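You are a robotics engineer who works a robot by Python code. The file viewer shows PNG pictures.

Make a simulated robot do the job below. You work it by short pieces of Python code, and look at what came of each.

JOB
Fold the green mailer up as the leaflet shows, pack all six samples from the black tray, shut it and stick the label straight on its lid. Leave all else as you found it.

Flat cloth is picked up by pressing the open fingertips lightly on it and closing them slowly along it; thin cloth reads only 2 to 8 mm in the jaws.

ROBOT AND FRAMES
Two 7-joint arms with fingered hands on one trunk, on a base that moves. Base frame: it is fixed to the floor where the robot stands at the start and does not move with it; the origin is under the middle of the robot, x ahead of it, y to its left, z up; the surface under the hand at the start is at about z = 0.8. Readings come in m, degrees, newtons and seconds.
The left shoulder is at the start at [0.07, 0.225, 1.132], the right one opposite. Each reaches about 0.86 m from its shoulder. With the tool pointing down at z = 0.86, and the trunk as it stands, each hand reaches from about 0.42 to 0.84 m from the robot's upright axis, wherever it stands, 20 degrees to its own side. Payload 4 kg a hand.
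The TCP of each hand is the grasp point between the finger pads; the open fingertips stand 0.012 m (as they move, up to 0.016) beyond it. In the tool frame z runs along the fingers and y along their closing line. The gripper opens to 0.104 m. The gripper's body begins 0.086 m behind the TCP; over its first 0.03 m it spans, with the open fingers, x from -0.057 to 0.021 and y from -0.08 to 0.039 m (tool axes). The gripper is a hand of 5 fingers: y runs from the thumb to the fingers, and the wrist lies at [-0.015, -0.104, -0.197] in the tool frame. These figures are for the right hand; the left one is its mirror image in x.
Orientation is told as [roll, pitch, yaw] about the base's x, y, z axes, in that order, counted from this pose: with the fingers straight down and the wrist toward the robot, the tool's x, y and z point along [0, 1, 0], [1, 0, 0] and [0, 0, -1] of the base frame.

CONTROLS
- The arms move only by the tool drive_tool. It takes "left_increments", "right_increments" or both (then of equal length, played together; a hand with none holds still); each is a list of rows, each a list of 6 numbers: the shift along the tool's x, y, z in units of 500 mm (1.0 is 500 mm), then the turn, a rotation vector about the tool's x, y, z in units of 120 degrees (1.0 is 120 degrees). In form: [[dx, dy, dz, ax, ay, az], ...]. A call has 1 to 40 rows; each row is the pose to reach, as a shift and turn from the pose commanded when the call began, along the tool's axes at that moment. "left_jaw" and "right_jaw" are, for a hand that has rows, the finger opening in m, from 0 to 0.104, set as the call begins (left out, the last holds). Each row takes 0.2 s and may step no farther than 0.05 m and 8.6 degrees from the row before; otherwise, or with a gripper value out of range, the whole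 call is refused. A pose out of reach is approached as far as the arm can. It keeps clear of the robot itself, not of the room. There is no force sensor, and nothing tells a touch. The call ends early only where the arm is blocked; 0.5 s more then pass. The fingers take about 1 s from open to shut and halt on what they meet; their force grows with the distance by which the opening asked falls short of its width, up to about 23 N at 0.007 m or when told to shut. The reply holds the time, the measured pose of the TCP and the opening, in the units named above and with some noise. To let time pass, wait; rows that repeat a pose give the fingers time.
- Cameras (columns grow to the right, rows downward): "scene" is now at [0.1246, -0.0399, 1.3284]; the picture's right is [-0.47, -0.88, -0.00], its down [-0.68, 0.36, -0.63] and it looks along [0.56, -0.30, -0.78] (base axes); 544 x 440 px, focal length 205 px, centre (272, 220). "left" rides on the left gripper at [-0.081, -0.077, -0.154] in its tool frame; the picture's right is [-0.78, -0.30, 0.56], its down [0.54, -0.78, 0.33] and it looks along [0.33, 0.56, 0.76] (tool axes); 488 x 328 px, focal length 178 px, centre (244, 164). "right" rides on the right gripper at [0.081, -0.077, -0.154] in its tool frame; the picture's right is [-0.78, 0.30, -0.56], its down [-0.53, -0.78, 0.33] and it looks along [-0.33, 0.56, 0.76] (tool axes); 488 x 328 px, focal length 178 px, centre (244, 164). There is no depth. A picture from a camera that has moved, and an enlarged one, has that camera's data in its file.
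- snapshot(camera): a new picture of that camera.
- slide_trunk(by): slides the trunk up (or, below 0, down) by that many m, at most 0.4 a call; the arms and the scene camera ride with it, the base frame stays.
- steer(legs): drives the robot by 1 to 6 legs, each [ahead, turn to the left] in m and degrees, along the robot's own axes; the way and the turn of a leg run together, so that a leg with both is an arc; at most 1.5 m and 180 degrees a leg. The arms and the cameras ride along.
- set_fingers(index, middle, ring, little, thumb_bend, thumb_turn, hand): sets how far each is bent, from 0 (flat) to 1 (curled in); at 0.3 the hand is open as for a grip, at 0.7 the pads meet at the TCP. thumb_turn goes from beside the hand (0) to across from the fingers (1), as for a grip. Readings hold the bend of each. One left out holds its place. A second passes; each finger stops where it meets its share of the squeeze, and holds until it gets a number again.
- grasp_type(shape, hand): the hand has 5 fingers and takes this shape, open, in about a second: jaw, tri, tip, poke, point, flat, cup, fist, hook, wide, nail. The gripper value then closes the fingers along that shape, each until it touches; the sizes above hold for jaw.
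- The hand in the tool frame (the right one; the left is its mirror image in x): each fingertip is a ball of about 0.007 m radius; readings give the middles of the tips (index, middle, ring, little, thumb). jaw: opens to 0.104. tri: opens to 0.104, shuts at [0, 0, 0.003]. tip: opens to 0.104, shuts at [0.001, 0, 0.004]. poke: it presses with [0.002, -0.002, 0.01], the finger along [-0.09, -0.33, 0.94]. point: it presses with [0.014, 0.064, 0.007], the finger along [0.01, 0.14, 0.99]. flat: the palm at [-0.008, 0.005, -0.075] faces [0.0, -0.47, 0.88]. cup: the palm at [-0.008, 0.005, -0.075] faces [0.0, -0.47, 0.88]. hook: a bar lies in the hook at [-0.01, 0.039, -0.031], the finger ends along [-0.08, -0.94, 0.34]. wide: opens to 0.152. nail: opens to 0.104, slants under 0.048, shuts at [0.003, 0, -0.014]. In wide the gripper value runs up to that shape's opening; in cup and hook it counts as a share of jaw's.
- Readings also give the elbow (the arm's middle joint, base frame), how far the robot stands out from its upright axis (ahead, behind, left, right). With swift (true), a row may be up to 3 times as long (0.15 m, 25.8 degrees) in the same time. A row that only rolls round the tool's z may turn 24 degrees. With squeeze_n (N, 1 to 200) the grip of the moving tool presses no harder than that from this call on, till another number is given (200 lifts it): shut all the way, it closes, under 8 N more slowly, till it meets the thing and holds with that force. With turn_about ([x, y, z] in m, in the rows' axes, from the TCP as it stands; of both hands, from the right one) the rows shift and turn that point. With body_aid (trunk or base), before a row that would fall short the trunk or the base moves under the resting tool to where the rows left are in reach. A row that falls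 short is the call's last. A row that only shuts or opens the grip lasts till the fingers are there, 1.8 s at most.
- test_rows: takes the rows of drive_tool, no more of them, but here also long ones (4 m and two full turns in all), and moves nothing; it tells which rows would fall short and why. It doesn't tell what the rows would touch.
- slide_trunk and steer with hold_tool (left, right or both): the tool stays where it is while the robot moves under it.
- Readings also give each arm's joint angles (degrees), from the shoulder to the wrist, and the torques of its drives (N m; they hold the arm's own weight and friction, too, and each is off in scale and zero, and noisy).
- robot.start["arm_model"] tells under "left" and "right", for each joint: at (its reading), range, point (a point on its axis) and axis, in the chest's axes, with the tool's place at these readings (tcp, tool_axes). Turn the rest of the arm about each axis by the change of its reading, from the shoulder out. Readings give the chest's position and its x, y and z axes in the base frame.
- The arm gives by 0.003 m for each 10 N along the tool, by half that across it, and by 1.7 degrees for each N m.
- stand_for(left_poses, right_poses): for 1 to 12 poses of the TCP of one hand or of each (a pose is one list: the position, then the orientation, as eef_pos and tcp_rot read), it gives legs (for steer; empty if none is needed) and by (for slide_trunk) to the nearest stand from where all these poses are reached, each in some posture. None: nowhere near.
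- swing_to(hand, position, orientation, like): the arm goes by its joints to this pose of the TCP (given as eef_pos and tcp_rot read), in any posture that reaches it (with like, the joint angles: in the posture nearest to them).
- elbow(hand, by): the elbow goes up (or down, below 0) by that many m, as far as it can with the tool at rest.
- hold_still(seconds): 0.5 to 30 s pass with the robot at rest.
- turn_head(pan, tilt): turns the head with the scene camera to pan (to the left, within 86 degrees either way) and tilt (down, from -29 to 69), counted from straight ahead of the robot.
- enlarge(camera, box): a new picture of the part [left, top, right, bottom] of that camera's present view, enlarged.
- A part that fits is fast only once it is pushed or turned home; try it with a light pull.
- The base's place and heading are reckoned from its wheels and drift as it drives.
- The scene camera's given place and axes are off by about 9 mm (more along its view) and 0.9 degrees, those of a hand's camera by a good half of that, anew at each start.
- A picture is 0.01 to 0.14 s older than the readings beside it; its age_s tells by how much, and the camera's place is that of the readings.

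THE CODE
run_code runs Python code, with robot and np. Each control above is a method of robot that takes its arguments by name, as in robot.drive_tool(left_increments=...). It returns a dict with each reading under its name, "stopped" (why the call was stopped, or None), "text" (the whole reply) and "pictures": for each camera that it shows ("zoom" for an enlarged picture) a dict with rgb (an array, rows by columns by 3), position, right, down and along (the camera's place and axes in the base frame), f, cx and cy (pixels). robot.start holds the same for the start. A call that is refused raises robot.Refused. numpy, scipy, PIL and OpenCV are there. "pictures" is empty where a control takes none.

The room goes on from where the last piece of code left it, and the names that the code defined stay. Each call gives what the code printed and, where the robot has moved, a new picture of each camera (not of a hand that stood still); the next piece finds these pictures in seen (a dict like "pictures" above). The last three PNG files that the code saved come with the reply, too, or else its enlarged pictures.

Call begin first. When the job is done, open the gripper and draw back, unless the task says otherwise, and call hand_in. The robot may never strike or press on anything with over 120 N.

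Request:
begin()

```text
The code runs in /workdir/runs/start0.
time_s: 0.0
left_eef_pos: [0.602, -0.0664, 1.0233]
left_tcp_rot: [0.1, 0.1, 0.1]
left_gripper_width: 0.1037
left_shape: jaw
left_bend: [0.3, 0.3, 0.3, 0.3, 0.3, 0.97]
left_fingertips: [[-0.0057, 0.0583, 0.0034], [0.0112, 0.0583, 0.0042], [0.028, 0.0593, 0.0], [0.0423, 0.0566, -0.0194], [-0.0003, -0.0588, 0.0022]]
left_joint angles: [69.4, -7.7, -44.0, 80.3, 17.8, -108.5, 47.7]
left_joint torques: [18.91, -0.73, 2.7, 2.68, -0.61, 0.38, -0.02]
left_elbow: [0.3797, 0.168, 1.0334]
right_eef_pos: [0.3476, -0.4125, 0.9566]
right_tcp_rot: [0.0, 0.0, 0.0]
right_gripper_width: 0.1036
right_shape: jaw
right_bend: [0.3, 0.3, 0.3, 0.3, 0.3, 0.97]
right_fingertips: [[0.0054, 0.0579, 0.0029], [-0.0108, 0.0587, 0.0037], [-0.0274, 0.0586, -0.0003], [-0.0428, 0.0572, -0.0185], [0.0007, -0.0583, 0.0008]]
right_joint angles: [10.0, 143.3, -44.0, 138.1, 59.2, -4.5, 66.2]
right_joint torques: [4.36, 9.15, 5.15, -1.74, -0.19, 0.33, 0.07]
right_elbow: [0.0401, -0.433, 1.3882]
trunk travel left (down, up): [-0.627, 0.313]
robot x, y, heading: [-0.0006, -0.0025, -0.0]
stands out: [0.677, 0.27, 0.308, 0.511]
chest position: [0.0003, 0.0005, 1.1332]
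chest axes: [[1.0, 0.0, -0.0002], [0.0, 1.0, 0.0002], [0.0002, -0.0002, 1.0]]
head pan, tilt: [-28.0, 50.9]
at 0 s; pictures: scene, right, left
```

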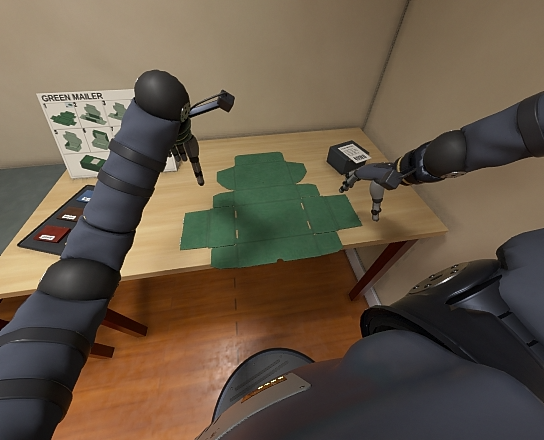

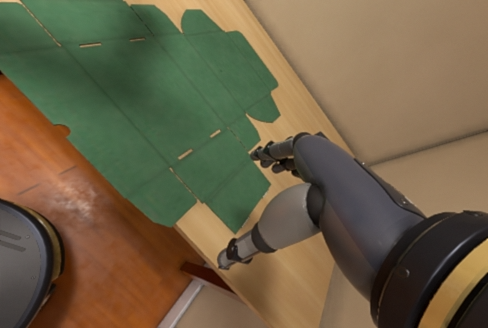

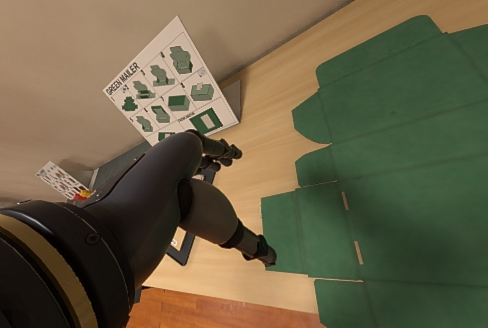

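```python
import numpy as np, json
from PIL import Image
print(robot.start.keys())
print(robot.start["arm_model"])
for k,v in robot.start["pictures"].items():
    print(k,{a:b for a,b in v.items() if a!='rgb'})
r=robot.enlarge(camera="left",box=[100,10,250,150])
r=robot.enlarge(camera="scene",box=[170,130,390,290])
```

```text
dict_keys(['stopped', 'text', 'time_s', 'left_eef_pos', 'left_tcp_rot', 'left_gripper_width', 'left_shape', 'left_bend', 'left_fingertips', 'left_joint angles', 'left_joint torques', 'left_elbow', 'right_eef_pos', 'right_tcp_rot', 'right_gripper_width', 'right_shape', 'right_bend', 'right_fingertips', 'right_joint angles', 'right_joint torques', 'right_elbow', 'trunk travel left (down, up)', 'robot x, y, heading', 'stands out', 'chest position', 'chest axes', 'head pan, tilt', 'pictures', 'arm_model'])
{'left': {'at': [69.37, -7.72, -43.97, 80.28, 17.8, -108.48, 47.65], 'range': [[-66.0, 170.0], [-23.0, 147.0], [-147.0, 147.0], [2.0, 144.0], [-164.0, 164.0], [-115.0, 115.0], [-172.0, 172.0]], 'point': [[0.0698, 0.1552, 0.0], [0.0698, 0.2252, 0.0], [0.1616, 0.2119, -0.0345], [0.3792, 0.1671, -0.101], [0.4287, 0.0973, -0.047], [0.4963, -0.0504, 0.0873], [0.5293, -0.0504, 0.0434]], 'axis': [[0.0, -1.0, 0.0002], [0.3522, 0.0002, 0.9359], [-0.9274, 0.1343, 0.349], [-0.335, -0.7132, -0.6157], [-0.3204, 0.7007, -0.6374], [-0.5899, -0.6741, -0.4445], [-0.6014, -0.0006, 0.7989]], 'slides': [False, False, False, False, False, False, False], 'tcp': [0.6006, -0.0653, -0.11], 'tool_axes': [[-0.0009, 1.0, 0.0], [1.0, 0.0009, -0.0005], [-0.0005, 0.0, -1.0]]}, 'right': {'at': [9.98, 143.34, -43.97, 138.05, 59.24, -4.49, 66.19], 'range': [[-66.0, 170.0], [-23.0, 147.0], [-147.0, 147.0], [2.0, 144.0], [-164.0, 164.0], [-115.0, 115.0], [-172.0, 172.0]], 'point': [[0.0698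, -0.1548, 0.0001], [0.0698, -0.2248, 0.0001], [0.0561, -0.2839, 0.0783], [0.0395, -0.4329, 0.2552], [0.1113, -0.4421, 0.1845], [0.2431, -0.427, 0.0207], [0.2763, -0.427, -0.0233]], 'axis': [[0.0, -1.0, 0.0002], [-0.9848, 0.0, -0.1734], [-0.1391, -0.5969, 0.7901], [0.6092, 0.5774, 0.5435], [0.6253, 0.0716, -0.777], [0.7306, -0.4035, 0.5508], [0.602, 0.0, -0.7985]], 'slides': [False, False, False, False, False, False, False], 'tcp': [0.3476, -0.412, -0.1766], 'tool_axes': [[-0.0002, 1.0, -0.0001], [1.0, 0.0002, 0.0002], [0.0002, -0.0001, -1.0]]}}
scene {'position': array([ 0.1246, -0.0399,  1.3284]), 'right': array([-4.702e-01, -8.826e-01, -1.000e-04]), 'down': array([-0.6845,  0.3648, -0.6311]), 'along': array([ 0.5571, -0.2967, -0.7757]), 'f': 204.6, 'cx': 272.0, 'cy': 220.0, 'age_s': 0.046}
right {'position': array([ 0.2707, -0.3298,  1.1095]), 'right': array([ 0.2963, -0.7753,  0.5577]), 'down': array([-0.7771, -0.5353, -0.3312]), 'along': array([ 0.5553, -0.3352, -0.7611]), 'f': 177.6, 'cx': 244.0, 'cy': 164.0, 'age_s': 0.037}
left {'position': array([ 0.5244, -0.1478,  1.177 ]), 'right': array([-0.2961, -0.7759, -0.5571]), 'down': array([-0.7775,  0.5346, -0.3313]), 'along': array([ 0.5548,  0.335 , -0.7615]), 'f': 177.6, 'cx': 244.0, 'cy': 164.0, 'age_s': 0.035}
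at 0 s; pictures: 002_zoom.png, 003_zoom.png
```

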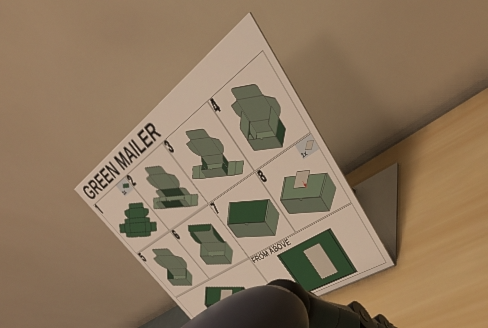

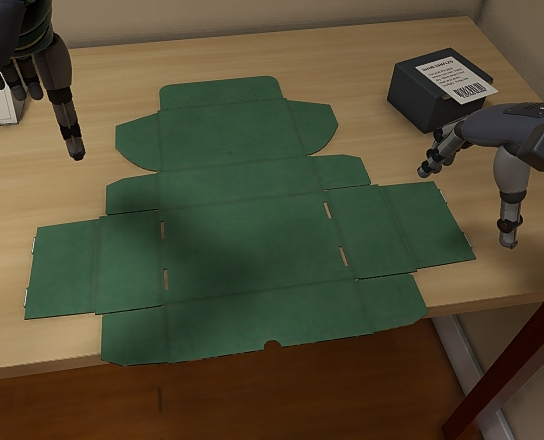

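```python
from scipy.spatial.transform import Rotation as Rot, Slerp
import cv2, time
R0=np.array([[0,1,0],[1,0,0],[0,0,-1.]]).T
def rpy2R(r): return Rot.from_euler('xyz',r,degrees=True).as_matrix()@R0
def R2rpy(R): return Rot.from_matrix(R@R0.T).as_euler('xyz',degrees=True)
ST=dict(robot.start)
CMD={}
def upd(r):
    for k,v in r.items():
        if k not in('pictures',): ST[k]=v
    return r
def meas(h): return np.array(ST[h+'_eef_pos'],float), rpy2R(ST[h+'_tcp_rot'])
for h in('left','right'): CMD[h]=meas(h)
def path(h,wps,step=0.03,astep=6.0):
    p,R=CMD[h]; out=[]
    for (q,Q) in wps:
        q=np.array(q,float)
        if Q is None: Q=R
        Q=np.array(Q,float)
        if Q.shape==(3,): Q=rpy2R(Q)
        rv=Rot.from_matrix(R.T@Q).as_rotvec()
        n=max(1,int(np.ceil(max(np.linalg.norm(q-p)/step,np.degrees(np.linalg.norm(rv))/astep)-1e-9)))
        for i in range(1,n+1):
            out.append((p+(q-p)*i/n,R@Rot.from_rotvec(rv*i/n).as_matrix()))
        p,R=q,Q
    return out
def rows(h,poses):
    p,R=CMD[h]
    return [[float(x) for x in np.r_[R.T@(q-p)/0.5, np.degrees(Rot.from_matrix(R.T@Q).as_rotvec())/120]] for q,Q in poses]
def show(hs=('left','right')):
    for h in hs:
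        print(h,ST[h+'_eef_pos'],ST[h+'_tcp_rot'],'w',ST[h+'_gripper_width'],'err',np.round(np.array(ST[h+'_eef_pos'])-CMD[h][0],4),'J',ST[h+'_joint angles'])
def play(L=None,Rr=None,lj=None,rj=None,**kw):
    P={'left':L,'right':Rr}; P={h:v for h,v in P.items() if v}
    n=max(len(v) for v in P.values())
    P={h:list(v)+[v[-1]]*(n-len(v)) for h,v in P.items()}
    i=0
    while i<n:
        # chunk so that total turn stays under 120 deg and shift under .5
        m=min(40,n-i)
        while True:
            rr={h:rows(h,v[i:i+m]) for h,v in P.items()}
            if all(np.abs(np.array(x)).max()<=1 for x in rr.values()): break
            m-=1
        a={h+'_increments':x for h,x in rr.items()}
        if lj is not None and 'left' in P: a['left_jaw']=lj
        if rj is not None and 'right' in P: a['right_jaw']=rj
        r=upd(robot.drive_tool(**a,**kw))
        for h in P: CMD[h]=P[h][i+m-1]
        if r['stopped']:
            print('STOPPED',r['stopped']); print(r['text'][:600])
            for h in P: CMD[h]=meas(h)
            return r
        i+=m
    return r
def mv(h,*wps,jaw=None,step=0.03,astep=6.0,**kw):
    ps=path(h,wps,step,astep)
    r=play(L=ps,lj=jaw,**kw) if h=='left' else play(Rr=ps,rj=jaw,**kw)
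    show([h]); return r
def ray(c,u,v):
    d=np.array(c['along'])+np.array(c['right'])*(u-c['cx'])/c['f']+np.array(c['down'])*(v-c['cy'])/c['f']
    return np.array(c['position']),d/np.linalg.norm(d)
def onz(c,u,v,z=0.8):
    o,d=ray(c,u,v); return o+d*(z-o[2])/d[2]
def proj(c,p):
    d=np.array(p)-c['position']; w=d@c['along']
    return np.array([c['cx']+c['f']*(d@c['right'])/w,c['cy']+c['f']*(d@c['down'])/w])
def tri(obs):
    A=np.zeros((3,3));b=np.zeros(3)
    for c,u,v in obs:
        o,d=ray(c,u,v);M=np.eye(3)-np.outer(d,d);A+=M;b+=M@o
    p=np.linalg.solve(A,b)
    return p,[np.linalg.norm(np.cross(p-ray(c,u,v)[0],ray(c,u,v)[1])) for c,u,v in obs]
def zoom(cam,box):
    return robot.enlarge(camera=cam,box=[int(x) for x in box])['pictures']['zoom']
c=robot.start['pictures']['scene']
for n,(u,v) in dict(tl=(184,214),bl=(180,249),tr=(346,195),br=(362,225),lid1=(235,156),lid2=(282,152),f1=(211,266),f2=(342,250),pr=(350,152),tab_edge1=(0,297),tab2=(447,231)).items(): print(n,onz(c,u,v).round(3))
r=mv('left',([0.50,0.30,1.08],[0,0,0]))
print(r['text'])
```

```text
tl [0.669 0.01  0.8  ]
bl [0.535 0.053 0.8  ]
tr [ 0.481 -0.539  0.8  ]
br [ 0.347 -0.491  0.8  ]
lid1 [ 0.907 -0.269  0.8  ]
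lid2 [ 0.836 -0.47   0.8  ]
f1 [ 0.438 -0.012  0.8  ]
f2 [ 0.305 -0.372  0.8  ]
pr [ 0.69  -0.744  0.8  ]
tab_edge1 [0.607 0.489 0.8  ]
tab2 [ 0.202 -0.713  0.8  ]
left [0.4967, 0.3027, 1.0755] [0.1, 0.2, 0.0] w 0.1038 err [-0.0033  0.0027 -0.0045] J [76.9, 65.4, -45.9, 118.2, 72.0, -95.9, 44.1]
time_s: 3.2
left_eef_pos: [0.4967, 0.3027, 1.0755]
left_tcp_rot: [0.1, 0.2, 0.0]
left_gripper_width: 0.1038
left_shape: jaw
left_bend: [0.3, 0.3, 0.3, 0.3, 0.3, 0.97]
left_fingertips: [[-0.0057, 0.0583, 0.0034], [0.0112, 0.0583, 0.0042], [0.028, 0.0593, 0.0], [0.0423, 0.0566, -0.0194], [-0.0003, -0.0588, 0.0022]]
left_joint angles: [76.9, 65.4, -45.9, 118.2, 72.0, -95.9, 44.1]
left_joint torques: [12.72, 3.41, 4.51, -1.25, -0.76, 0.31, 0.07]
left_elbow: [0.2195, 0.519, 1.1118]
right_eef_pos: [0.3481, -0.4129, 0.9561]
right_tcp_rot: [0.1, 0.0, 0.0]
right_gripper_width: 0.1036
right_shape: jaw
right_bend: [0.3, 0.3, 0.3, 0.3, 0.3, 0.97]
right_fingertips: [[0.0054, 0.0579, 0.0029], [-0.0108, 0.0587, 0.0037], [-0.0274, 0.0586, -0.0003], [-0.0428, 0.0572, -0.0185], [0.0007, -0.0583, 0.0008]]
right_joint angles: [9.9, 143.3, -44.0, 138.0, 59.1, -4.4, 66.3]
right_joint torques: [4.26, 9.48, 5.43, -2.01, -0.13, 0.33, 0.09]
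right_elbow: [0.0401, -0.433, 1.3882]
left joints allow a turn about the tool's z of: [190.0, -140.0]
trunk travel left (down, up): [-0.627, 0.313]
robot x, y, heading: [-0.0006, -0.0025, -0.0]
stands out: [0.573, 0.27, 0.597, 0.511]
chest position: [0.0007, 0.0002, 1.1331]
chest axes: [[1.0, 0.0, -0.0006], [0.0, 1.0, 0.0004], [0.0006, -0.0004, 1.0]]
head pan, tilt: [-28.0, 50.9]
at 3 s; pictures: scene, left
```

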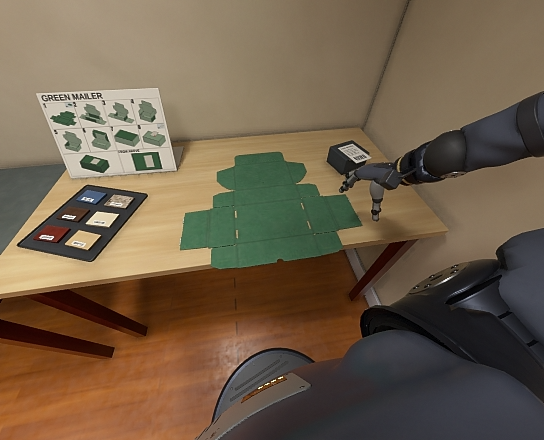

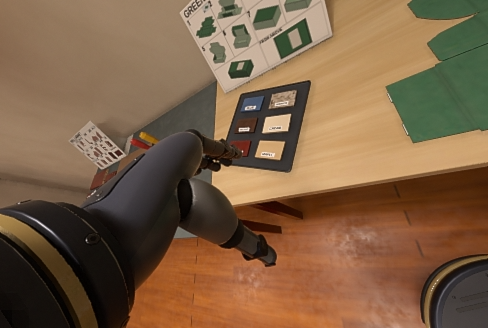

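```python
z=zoom('scene',[35,88,125,160]); z=zoom('scene',[95,85,185,157]); z=zoom('scene',[60,130,180,185])
```

```text
at 3 s; pictures: 006_zoom.png, 007_zoom.png, 008_zoom.png
```

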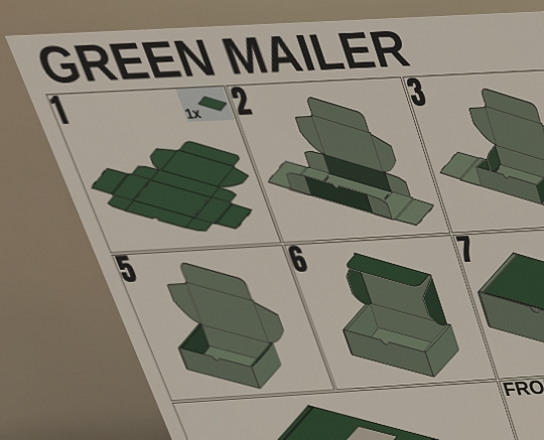

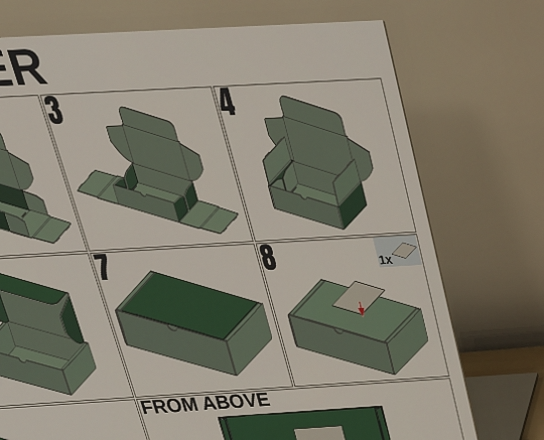

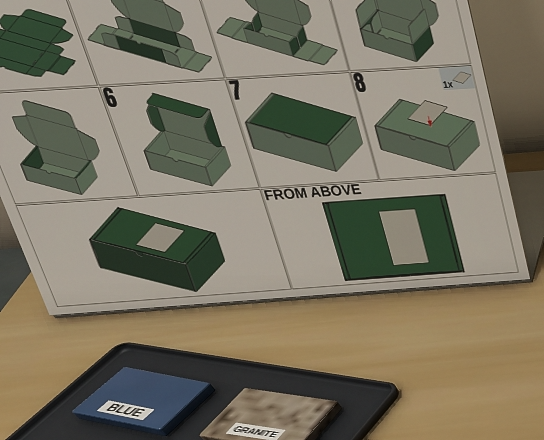

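```python
z1=zoom('scene',[175,195,266,275]); z2=zoom('scene',[280,185,371,265]); z3=zoom('scene',[315,125,385,185])
```

```text
at 3 s; pictures: 009_zoom.png, 010_zoom.png, 011_zoom.png
```

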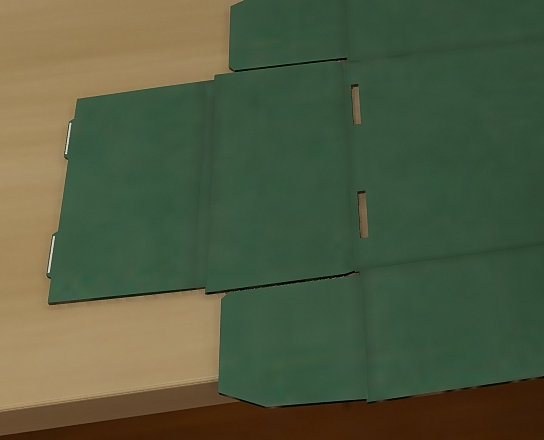

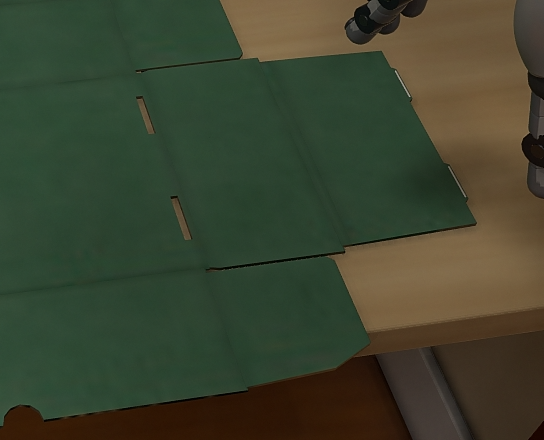

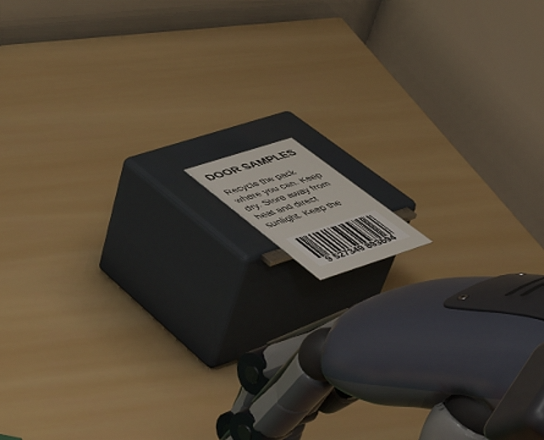

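```python
z4=zoom('scene',[208,140,318,220]); z5=zoom('scene',[10,175,155,270]); z6=zoom('left',[215,70,325,180])
```

```text
at 3 s; pictures: 012_zoom.png, 013_zoom.png, 014_zoom.png
```

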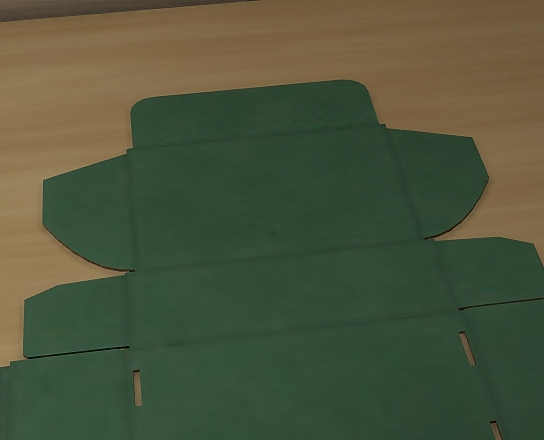

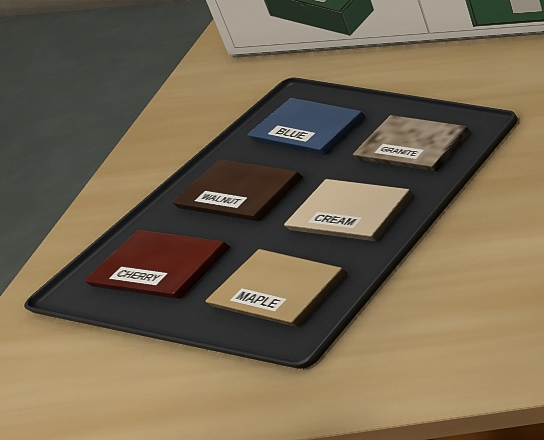

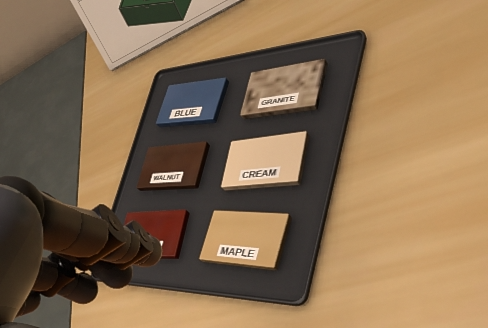

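```python
print({a:b for a,b in z1.items() if a!='rgb'})
S0=robot.start['pictures']
# triangulate slot centers: scene zoom vs start hand cams
print(tri([(z1,356,104),(S0['left'],346,201)]))
print(tri([(z1,363,214),(S0['left'],358,252)]))
print(tri([(z2,145,115),(S0['right'],215,133)]))
print(tri([(z2,181,218),(S0['right'],185,154)]))
print(tri([(z1,356,104),(S0['left'],346,201),(S0['right'],137,40)]))
print(tri([(z1,363,214),(S0['left'],358,252),(S0['right'],90,45)]))
print(tri([(S0['left'],358,252),(S0['right'],90,45)]))
for n,(c,u,v) in dict(sl1=(z1,356,104),sl2=(z1,363,214),sr1=(z2,145,115),sr2=(z2,181,218),e1=(z1,0,412),e2=(z2,543,305)).items(): print(n,onz(c,u,v).round(4))
```

```text
{'position': array([ 0.1252, -0.0402,  1.3283]), 'right': array([-4.702e-01, -8.825e-01, -1.000e-04]), 'down': array([-0.6848,  0.365 , -0.6307]), 'along': array([ 0.5567, -0.2965, -0.776 ]), 'f': 1125.1, 'cx': 555.2, 'cy': 137.5, 'age_s': 0.021}
(array([ 0.60034104, -0.14821654,  0.78372907]), [np.float64(0.0007050678993514179), np.float64(0.0007050678993513476)])
(array([ 0.51756333, -0.11857222,  0.78509664]), [np.float64(0.001956766173996166), np.float64(0.0019567661739962063)])
(array([ 0.52290097, -0.37503782,  0.79045182]), [np.float64(0.004610179426029272), np.float64(0.004610179426029541)])
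(array([ 0.4401897 , -0.34634029,  0.78888431]), [np.float64(0.0031064200185466186), np.float64(0.003106420018546612)])
(array([ 0.59779188, -0.14765217,  0.79467953]), [np.float64(0.005456976487294236), np.float64(0.0006326277936693773), np.float64(0.0049359272832942384)])
(array([ 0.51705514, -0.11819014,  0.79447995]), [np.float64(0.005775450235034502), np.float64(0.0014403091877653032), np.float64(0.004665904874190637)])
(array([ 0.51872448, -0.11832237,  0.79938558]), [np.float64(0.000608584259961005), np.float64(0.0006085842599610215)])
sl1 [ 0.5859 -0.1456  0.8   ]
sl2 [ 0.5061 -0.1182  0.8   ]
sr1 [ 0.5103 -0.3667  0.8   ]
sr2 [ 0.4302 -0.3394  0.8   ]
e1 [0.4784 0.0894 0.8   ]
e2 [ 0.2839 -0.483   0.8   ]
at 3 s; pictures: none, as the robot has not moved
```

```python
AM=robot.start['arm_model']
def fk(h,q,full=False):
    m=AM[h]; R=np.eye(3); t=np.zeros(3); pts=[];axs=[]
    for i in range(7):
        a=np.array(m['axis'][i]);a=a/np.linalg.norm(a);p=np.array(m['point'][i])
        pts.append(R@p+t);axs.append(R@a)
        Ri=Rot.from_rotvec(a*np.radians(q[i]-m['at'][i])).as_matrix()
        t=R@(p-Ri@p)+t; R=R@Ri
    P=R@np.array(m['tcp'])+t; Q=R@np.array(m['tool_axes']).T
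    return (P,Q,np.array(pts),np.array(axs)) if full else (P,Q)
P,Q=fk('left',ST['left_joint angles']); print(P+ST['chest position'],R2rpy(Q))
def rect(c,org,ang,xr,yr,z=0.8,res=0.001):
    ex=np.array([np.cos(np.radians(ang)),np.sin(np.radians(ang)),0]);ey=np.array([-ex[1],ex[0],0])
    X=np.arange(xr[1],xr[0],-res);Y=np.arange(yr[1],yr[0],-res)
    Pp=np.array([org[0],org[1],z])+X[:,None,None]*ex+Y[None,:,None]*ey-c['position']
    w=Pp@c['along'];u=c['cx']+c['f']*(Pp@c['right'])/w;v=c['cy']+c['f']*(Pp@c['down'])/w
    u[w<=0]=-10
    return cv2.remap(np.ascontiguousarray(c['rgb']),(u-0.5).astype('f4'),(v-0.5).astype('f4'),cv2.INTER_LINEAR)
def grid(im,xr,yr,res=0.001,sp=0.05):
    im=im.copy()
    for x in np.arange(np.ceil(xr[0]/sp)*sp,xr[1],sp):
        r=int(round((xr[1]-x)/res)); cv2.line(im,(0,r),(8,r),(255,255,255),1); cv2.putText(im,'%d'%round(x*1000),(10,r+4),0,0.35,(255,255,0),1)
        for y in np.arange(np.ceil(yr[0]/sp)*sp,yr[1],sp):
            cc=int(round((yr[1]-y)/res)); cv2.circle(im,(cc,r),1,(255,255,255),-1)
    for y in np.arange(np.ceil(yr[0]/sp)*sp,yr[1],sp):
        cc=int(round((yr[1]-y)/res)); cv2.putText(im,'%d'%round(y*1000),(cc-10,12),0,0.35,(255,255,0),1)
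    return im
zz=zoom('scene',[170,135,380,285])
xr=(-0.2,0.45);yr=(-0.35,0.35)
Image.fromarray(grid(rect(zz,(0.508,-0.2425),-18.9,xr,yr),xr,yr)).save('a.png')
Image.fromarray(grid(rect(seen['scene'],(0.508,-0.2425),-18.9,(-0.6,0.7),(-0.9,0.9),res=0.002),(-0.6,0.7),(-0.9,0.9),0.002,0.1)).save('b.png')
```

```text
[0.49667364 0.3028856  1.07722301] [ 0.02734663 -0.00719859 -0.04986105]
at 3 s; pictures: a.png, b.png
```

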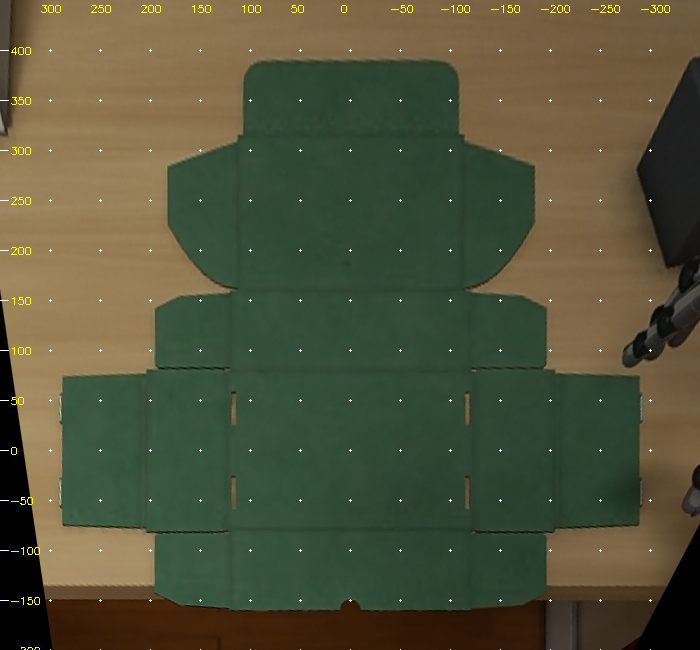

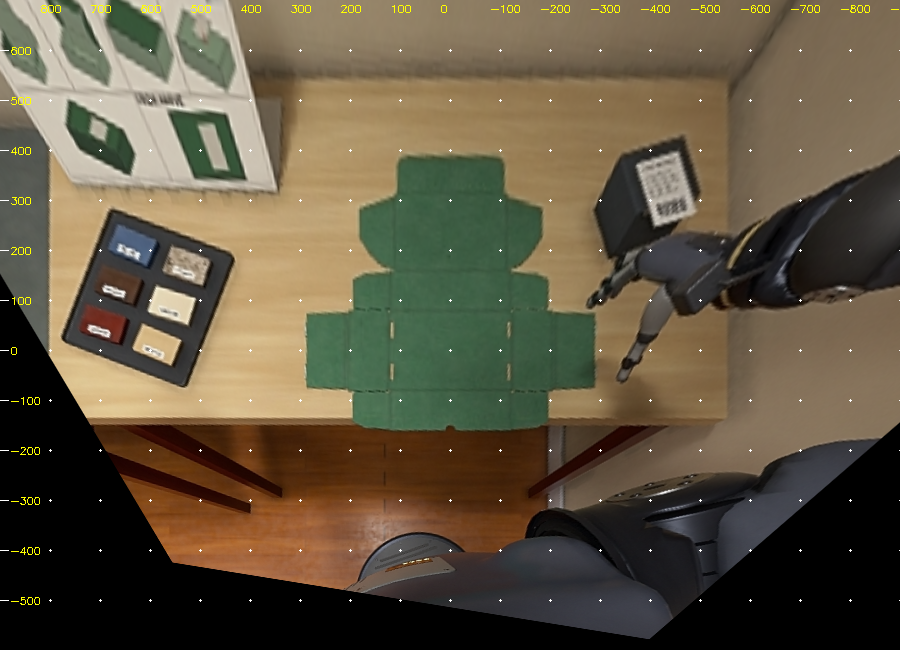

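```python
c=seen['scene']
ex=np.array([np.cos(np.radians(-18.9)),np.sin(np.radians(-18.9)),0]);ey=np.array([-ex[1],ex[0],0])
for uv in[(352,262),(368,303)]:
    p=onz(c,*uv,z=0); print(p@ex,p@ey)
r=upd(robot.steer(legs=[[0,-18.9]])); print(r['text'])
r=upd(robot.turn_head(pan=-5,tilt=48))
for h in('left','right'): CMD[h]=meas(h)
```

```text
0.7230683001712055 -0.6735030269426571
0.43698291029376457 -0.6582190436067117
time_s: 5.0
left_eef_pos: [0.566, 0.1294, 1.0769]
left_tcp_rot: [0.1, -0.1, -18.5]
left_gripper_width: 0.1038
left_shape: jaw
left_bend: [0.3, 0.3, 0.3, 0.3, 0.3, 0.97]
left_fingertips: [[-0.0057, 0.0583, 0.0034], [0.0112, 0.0583, 0.0042], [0.028, 0.0593, 0.0], [0.0423, 0.0566, -0.0194], [-0.0003, -0.0588, 0.0022]]
left_joint angles: [76.9, 65.5, -45.8, 118.2, 72.1, -96.0, 44.1]
left_joint torques: [11.37, 4.39, 4.3, -0.93, -0.63, 0.49, -0.01]
left_elbow: [0.3718, 0.4255, 1.1132]
right_eef_pos: [0.1993, -0.5014, 0.9563]
right_tcp_rot: [0.1, 0.0, -18.4]
right_gripper_width: 0.1036
right_shape: jaw
right_bend: [0.3, 0.3, 0.3, 0.3, 0.3, 0.97]
right_fingertips: [[0.0054, 0.0579, 0.0029], [-0.0108, 0.0587, 0.0037], [-0.0274, 0.0586, -0.0003], [-0.0428, 0.0572, -0.0185], [0.0007, -0.0583, 0.0008]]
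right_joint angles: [9.8, 143.6, -44.0, 138.0, 59.2, -4.2, 66.3]
right_joint torques: [3.82, 9.61, 5.23, -2.06, -0.11, 0.37, 0.07]
right_elbow: [-0.0984, -0.4218, 1.3918]
trunk travel left (down, up): [-0.627, 0.313]
robot x, y, heading: [-0.002, 0.0004, -18.5]
stands out: [0.572, 0.27, 0.597, 0.51]
chest position: [0.0001, 0.0002, 1.1331]
chest axes: [[0.9487, -0.3162, -0.0001], [0.3162, 0.9487, 0.0005], [0.0, -0.0005, 1.0]]
head pan, tilt: [-28.0, 50.9]
at 6 s; pictures: scene, right, left
```

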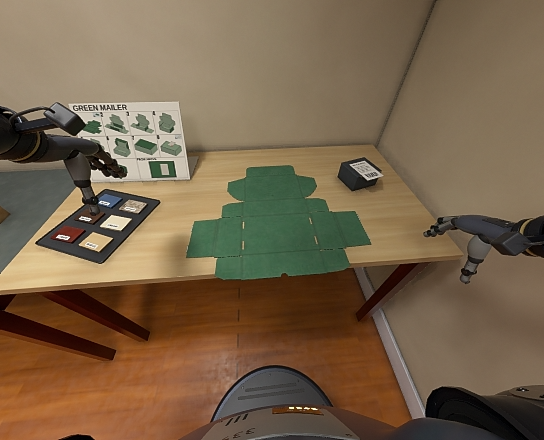

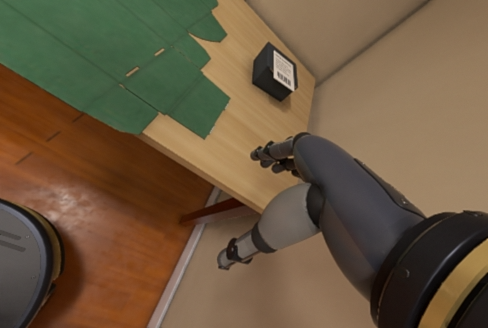

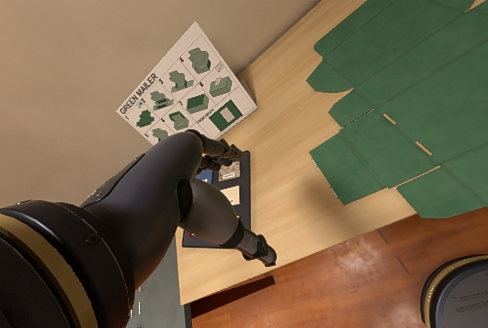

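```python
TO=np.array([0.508,-0.2425,0.8]); TA=-18.9
def TR(): return Rot.from_euler('z',TA,degrees=True).as_matrix()
def b2t(p): return TR().T@(np.array(p,float)-TO)
def t2b(p): return TR()@np.array(p,float)+TO
def meas(h): return b2t(ST[h+'_eef_pos']), TR().T@rpy2R(ST[h+'_tcp_rot'])
def show(hs=('left','right')):
    for h in hs:
        p,R=meas(h); e=np.degrees(Rot.from_matrix(R@CMD[h][1].T).as_rotvec())
        print(h,(p*1000).round(1),R2rpy(R).round(1),'w',ST[h+'_gripper_width'],'err',((p-CMD[h][0])*1000).round(1),e.round(1),'J',np.round(ST[h+'_joint angles']).astype(int),'elb',(b2t(ST[h+'_elbow'])*1000).round().astype(int))
def sync(hs=('left','right'),n=3):
    acc={h:[] for h in hs}
    for i in range(n):
        upd(robot.hold_still(seconds=0.5))
        for h in hs: acc[h].append(meas(h))
    for h in hs: CMD[h]=(np.mean([a[0] for a in acc[h]],0),Rot.from_matrix([a[1] for a in acc[h]]).mean().as_matrix())
CAL={k:np.zeros(6) for k in('scene','left','right')}
def C(c,name,cal=None):
    cal=CAL[name] if cal is None else cal
    M=TR().T@np.array([c['right'],c['down'],c['along']]).T
    U,_,Vt=np.linalg.svd(M);M=U@Vt
    p=b2t(c['position'])+M@cal[:3]; M=M@Rot.from_rotvec(cal[3:]).as_matrix()
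    d=dict(c);d.update(position=p,right=M[:,0],down=M[:,1],along=M[:,2]);return d
def snap(name):
    r=robot.snapshot(camera=name); return r['pictures'][name]
def Z(name,box): return C(zoom(name,box),name)
sync(); show()
V=[]
def both(L=None,R=None,lj=None,rj=None,step=0.03,astep=6.0,**kw):
    a=path('left',L,step,astep) if L else None; b=path('right',R,step,astep) if R else None
    r=play(a,b,lj,rj,**kw); show([h for h,x in(('left',L),('right',R)) if x]); return r
def mm(*a): return np.array(a,float)/1000
for L,R in [((mm(50,230,130),[0,0,0]),(mm(50,-230,130),[0,0,0])),
            ((mm(180,220,100),[0,0,-35]),(mm(180,-220,140),[0,0,35])),
            ((mm(0,200,180),[0,-20,-50]),(mm(0,-200,180),[0,-20,50])),
            ((mm(-60,200,80),[0,-30,0]),(mm(-60,-200,80),[0,-30,0]))]:
    both([L],[R]); upd(robot.hold_still(seconds=1.0))
    for n in('left','right'): V.append((n,snap(n)))
W=np.vstack([np.hstack([V[i][1]['rgb'],V[i+1][1]['rgb']]) for i in range(0,8,2)])
Image.fromarray(W).save('a.png')
```

```text
left [-65.2 373.1 276.5] [0.  0.  0.4] w 0.1038 err [ 0.  0. -0.] [0. 0. 0.] J [ 77  66 -46 118  72 -96  44] elb [-345  588  313]
right [-208.2 -344.5  156.4] [0.1 0.  0.5] w 0.1036 err [0. 0. 0.] [ 0. -0.  0.] J [ 10 144 -44 138  59  -4  66] elb [-516 -366  592]
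left [ 50.6 232.4 128.2] [-0.  -0.2 -0. ] w 0.1038 err [ 0.6  2.4 -1.8] [-0.  -0.2 -0. ] J [ 68  38 -62 101  45 -85  53] elb [-237  481  241]
right [  51.2 -231.   129.7] [-0.1 -0.1  0. ] w 0.1037 err [ 1.2 -1.  -0.3] [-0.1 -0.1 -0. ] J [-49 136  29 100  79 -32  62] elb [-288 -378  481]
left [179.  222.6 100.7] [  0.    0.  -34.9] w 0.1038 err [-1.   2.6  0.7] [0.  0.  0.1] J [ 74  21 -59  51  70 -64 -13] elb [-187  399  255]
right [ 158.  -223.1  139.4] [-0.2 -0.3 29.1] w 0.1037 err [-22.   -3.1  -0.6] [-0.  -0.4 -5.9] J [-66 147  38  60 146 -36 -30] elb [-219 -325  429]
left [ -1.8 198.2 182.2] [  0.2 -20.  -49.7] w 0.1038 err [-1.8 -1.8  2.2] [ 0.1 -0.1  0.4] J [ 58  52 -50 111  77 -53   0] elb [-302  544  231]
right [ -20.9 -181.6  180.2] [ -0.4 -20.5  44.1] w 0.1037 err [-20.9  18.4   0.2] [ 0.1 -0.6 -6. ] J [-42 111  31 113 126 -17 -30] elb [-386 -464  420]
left [-61.4 198.4  79.8] [ -0.1 -30.2   0.2] w 0.1038 err [-1.4 -1.6 -0.2] [-0.1 -0.2  0.1] J [ 27  39 -54 134 -14 -82  63] elb [-362  483   98]
right [ -79.  -178.8   81.3] [ -0.  -30.3  -6. ] w 0.1037 err [-19.   21.2   1.3] [-0.  -0.3 -6. ] J [-67 129  26 140  -6 -81 129] elb [-280 -407  399]
at 21 s; pictures: scene, right, left, a.png
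```

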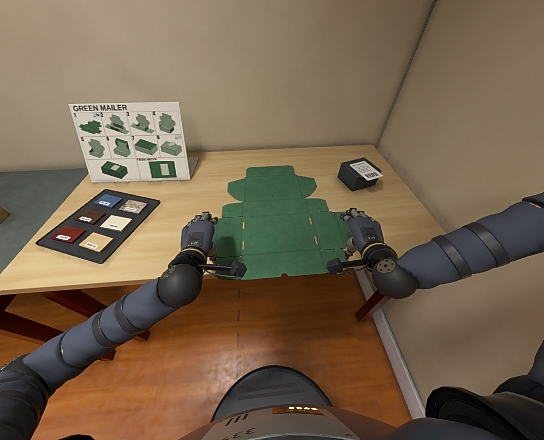

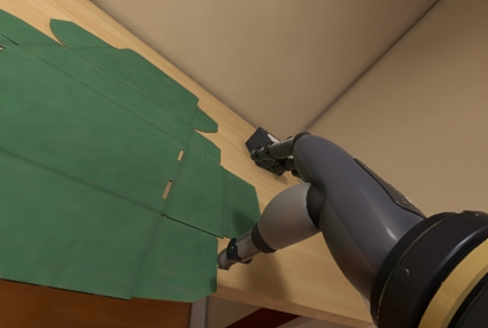

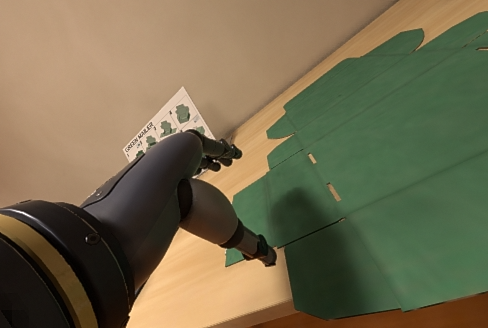

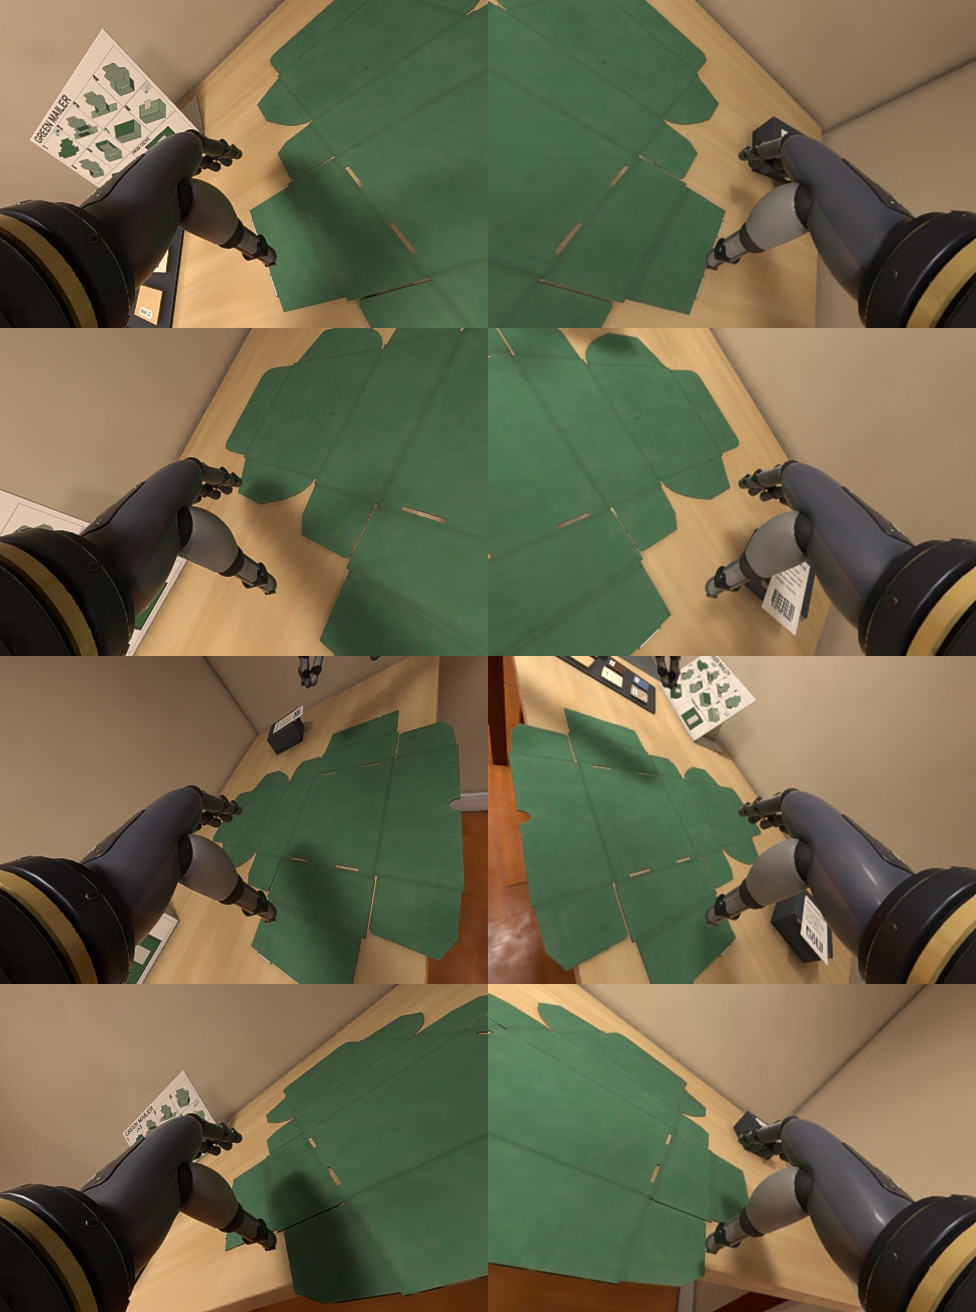

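```python
from scipy.optimize import least_squares
from scipy import ndimage as ndi
print(ST['text'][:200])
V.append(('scene',zoom('scene',[180,155,380,290])))
upd(robot.turn_head(pan=-25,tilt=60)); 
def zoom_on(name,pts,margin=10):
    c=C(snap(name),name); uv=np.array([proj(c,p) for p in pts]); H,W=c['rgb'].shape[:2]
    lo=np.maximum(uv.min(0)-margin,0);hi=np.minimum(uv.max(0)+margin,[W,H])
    return zoom(name,[lo[0],lo[1],hi[0],hi[1]])
BB=[mm(-160,290,0),mm(-160,-290,0),mm(390,200,0),mm(390,-200,0)]
V.append(('scene',zoom_on('scene',BB)))
upd(robot.turn_head(pan=15,tilt=35)); V.append(('scene',zoom_on('scene',BB)))
upd(robot.turn_head(pan=-6,tilt=50)); V.append(('scene',zoom_on('scene',BB)))
def edgepts(rgb):
    f=cv2.GaussianBlur(rgb.astype('f4'),(0,0),0.6)
    g=(f[...,1]-f[...,0])
    green=(g/(f.sum(2)+1)>0.06); wood=(g/(f.sum(2)+1)<-0.04)&(f[...,0]>110)&(f[...,1]/f[...,0]>0.66)&(f[...,2]/f[...,0]<0.62)
    green=ndi.binary_opening(green,iterations=2);wood=ndi.binary_opening(wood,iterations=2)
    lab,n=ndi.label(green); sz=ndi.sum(green,lab,range(1,n+1)); green=np.isin(lab,1+np.where(sz>1500)[0])
    dg=ndi.distance_transform_edt(~green);dw=ndi.distance_transform_edt(~wood)
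    R=f[...,0]
    mg=ndi.gaussian_filter(R*(ndi.binary_erosion(green)),3)/(ndi.gaussian_filter(ndi.binary_erosion(green)*1.,3)+1e-6)
    mw=ndi.gaussian_filter(R*(ndi.binary_erosion(wood)),3)/(ndi.gaussian_filter(ndi.binary_erosion(wood)*1.,3)+1e-6)
    s=R-(mg+mw)/2; ok=(dg<3)&(dw<3); P=[]
    for ax in(0,1):
        a=s[:-1] if ax==0 else s[:,:-1]; b=s[1:] if ax==0 else s[:,1:]
        o=(ok[:-1]&ok[1:]) if ax==0 else (ok[:,:-1]&ok[:,1:])
        i,j=np.where((a*b<0)&o); t=a[i,j]/(a[i,j]-b[i,j])
        P.append(np.c_[j+(t if ax==1 else 0)+.5,i+(t if ax==0 else 0)+.5])
    return np.vstack(P)
E=[edgepts(v['rgb']) for n,v in V]; print([len(e) for e in E])
def back(c,uv,z):
    d=c['along']+np.outer((uv[:,0]-c['cx'])/c['f'],c['right'])+np.outer((uv[:,1]-c['cy'])/c['f'],c['down'])
    return c['position']+d*((z-c['position'][2])/d[:,2])[:,None]
def drawall(z):
    im=np.zeros((1200,1300,3),np.uint8)
    for (n,v),e in zip(V,E):
        P=back(C(v,n),e,z); col={'left':(255,80,80),'right':(80,255,80),'scene':(120,120,255)}[n]
        r=((0.42-P[:,0])*2000).astype(int);cc=((0.325-P[:,1])*2000).astype(int);o=(r>=0)&(r<1200)&(cc>=0)&(cc<1300)
        im[r[o],cc[o]]=col
    Image.fromarray(im).save('a.png')
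drawall(0)
```

```text
time_s: 20.9
left_eef_pos: [0.5146, -0.0352, 0.8802]
left_tcp_rot: [0.3, -29.9, -19.0]
left_gripper_width: 0.1038
left_shape: jaw
left_bend: [0.3, 0.3, 0.3, 0.3, 0.3, 0.97]
left_fingertips: [[-0.0057,
[605, 617, 662, 711, 602, 740, 542, 561, 668, 692, 567, 581]
at 25 s; pictures: scene, a.png
```

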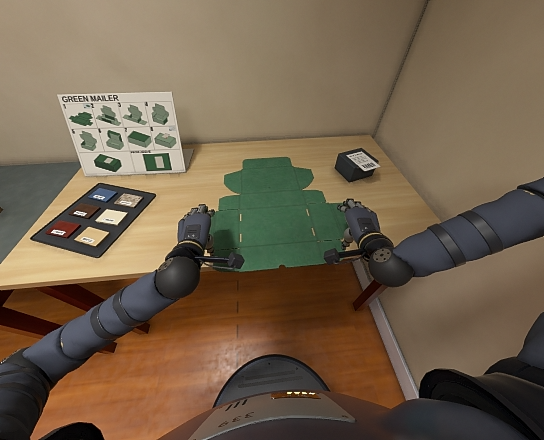

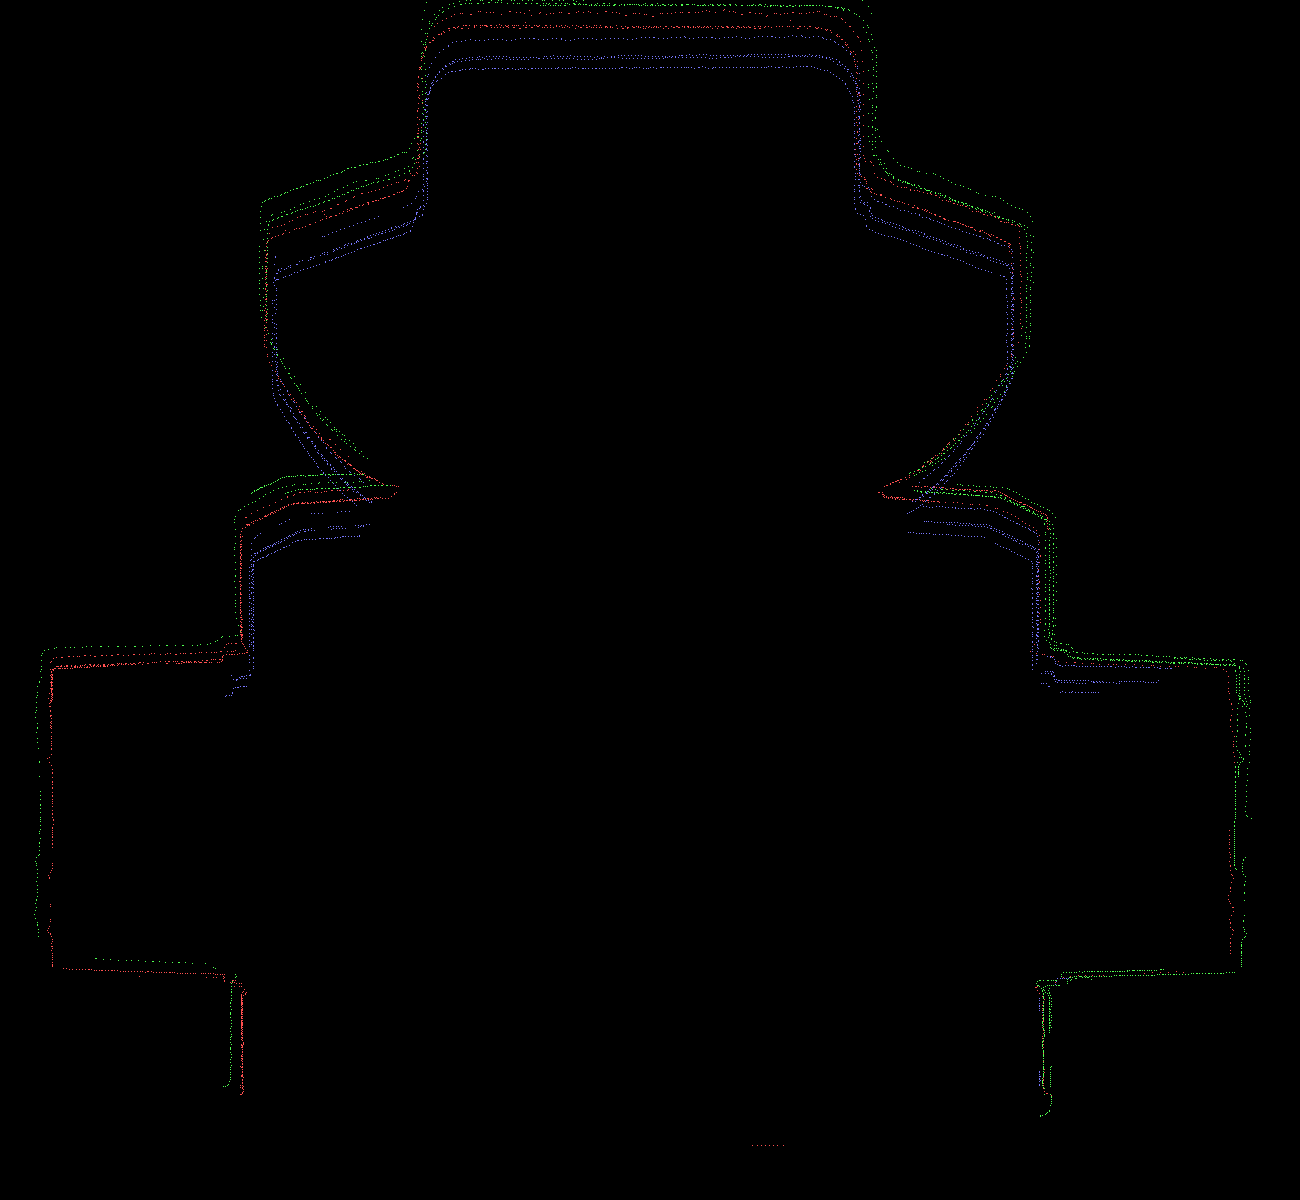

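```python
poly0=np.array([[396,0],[396,92],[391,104],[378,110],[321,110],[321,114],[314,114],[289,187],[231,187],[200,169],[177,146],[164,120],[160,120],[157,172],[144,199],[83,199],[82,207],[78,207],[75,293],[-75,293],[-78,207],[-82,207],[-83,199],[-144,199]])/1000.
def segdist(P,poly):
    A=poly[:-1];B=poly[1:];D=B-A
    t=np.clip(((P[:,None]-A)*D).sum(2)/(D*D).sum(1),0,1)
    diff=P[:,None]-(A+t[...,None]*D); d=np.linalg.norm(diff,axis=2);k=d.argmin(1);i=np.arange(len(P))
    sg=np.sign(D[k,0]*diff[i,k,1]-D[k,1]*diff[i,k,0]); return d[i,k]*sg
names=['scene','left','right']; Es=[e[::3] for e in E]
def unpack(x):
    return {n:x[6*i:6*i+6] for i,n in enumerate(names)},x[18],x[19:22],poly0+x[22:22+poly0.size].reshape(-1,2),x[22+poly0.size:].reshape(-1,6)
def res(x):
    cal,z,pose,poly,pv=unpack(x);out=[]
    c_,s_=np.cos(pose[2]),np.sin(pose[2])
    for k,((n,v),e) in enumerate(zip(V,Es)):
        c=C(v,n,cal[n]+pv[k]);P=back(c,e,z)
        w=1/(0.0005+0.001*np.linalg.norm(P-c['position'],axis=1)**2/c['position'][2])
        P=P[:,:2]-pose[:2];P=np.c_[c_*P[:,0]+s_*P[:,1],np.abs(-s_*P[:,0]+c_*P[:,1])]
        r=segdist(P,poly)*w*0.5
        out.append(np.sign(r)*np.sqrt(np.log1p(r*r)))
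    out+= [cal['scene']/np.r_[[.006]*3,[.01]*3],cal['left']/np.r_[[.003]*3,[.006]*3],cal['right']/np.r_[[.003]*3,[.006]*3],(poly-poly0).ravel()/0.01,(pv/np.r_[[.0005]*3,[.002]*3]).ravel(),[(poly[18,0]+poly[19,0])/0.0001]]
    return np.concatenate(out)
x0=np.zeros(22+poly0.size+6*len(V));x0[19]=0.006;x0[18]=0.004
t=time.time();s=least_squares(res,x0,x_scale=0.003,max_nfev=25);print(time.time()-t,s.cost)
cal,z,pose,poly,pv=unpack(s.x);print({k:(v*1000).round(1) for k,v in cal.items()},z,pose,np.degrees(pose[2]));print((poly*1000).round(1).tolist());print((pv*1000).round(1))
CAL.update({k:v.copy() for k,v in cal.items()});drawall(z)
```

```text
29.36137294769287 53.22157651320114
{'scene': array([-5.1, -8.2, -9.2,  0.6,  1.2,  5.8]), 'left': array([-2.1,  2.2, -2.1,  5.7,  0.3,  0.5]), 'right': array([-3.4, -2.1, -0.6,  2.3, -5.3, -5.7])} 0.0023250541216993 [ 0.01040581  0.00561789 -0.00194875] -0.11165488754321598
[[398.2, -0.0], [398.2, 91.5], [392.3, 104.0], [379.4, 110.2], [324.0, 110.5], [321.5, 115.2], [315.7, 116.2], [290.1, 187.4], [231.4, 187.5], [198.2, 166.8], [177.1, 147.1], [163.7, 121.4], [160.6, 124.7], [157.5, 175.2], [145.0, 200.1], [82.8, 199.8], [82.5, 208.9], [78.6, 209.1], [75.6, 294.9], [-75.6, 295.3], [-79.1, 209.2], [-83.4, 208.6], [-83.1, 199.9], [-147.0, 200.5]]
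[[-0.1  0.  -0.3  0.7 -0.1 -0.9]
 [-0.3  0.  -0.3 -0.2 -1.9  0.8]
 [-0.  -0.5  0.1  1.8  0.6 -0.1]
 [-0.1 -0.3  0.2  1.1 -0.7  0.4]
 [ 0.1 -0.   0.2 -0.1 -0.4  0.4]
 [ 0.4  0.1 -0.  -0.4  1.9 -0.7]
 [-0.   0.5 -0.  -1.7 -0.   0.6]
 [-0.   0.1  0.2 -0.2  0.1 -1.2]
 [-0.   0.  -0.  -0.  -0.1  0. ]
 [-0.  -0.  -0.   0.2 -0.2 -0.2]
 [ 0.   0.  -0.  -0.3  0.3  0.3]
 [-0.  -0.  -0.   0.2 -0.   0.1]]
at 25 s; pictures: a.png
```

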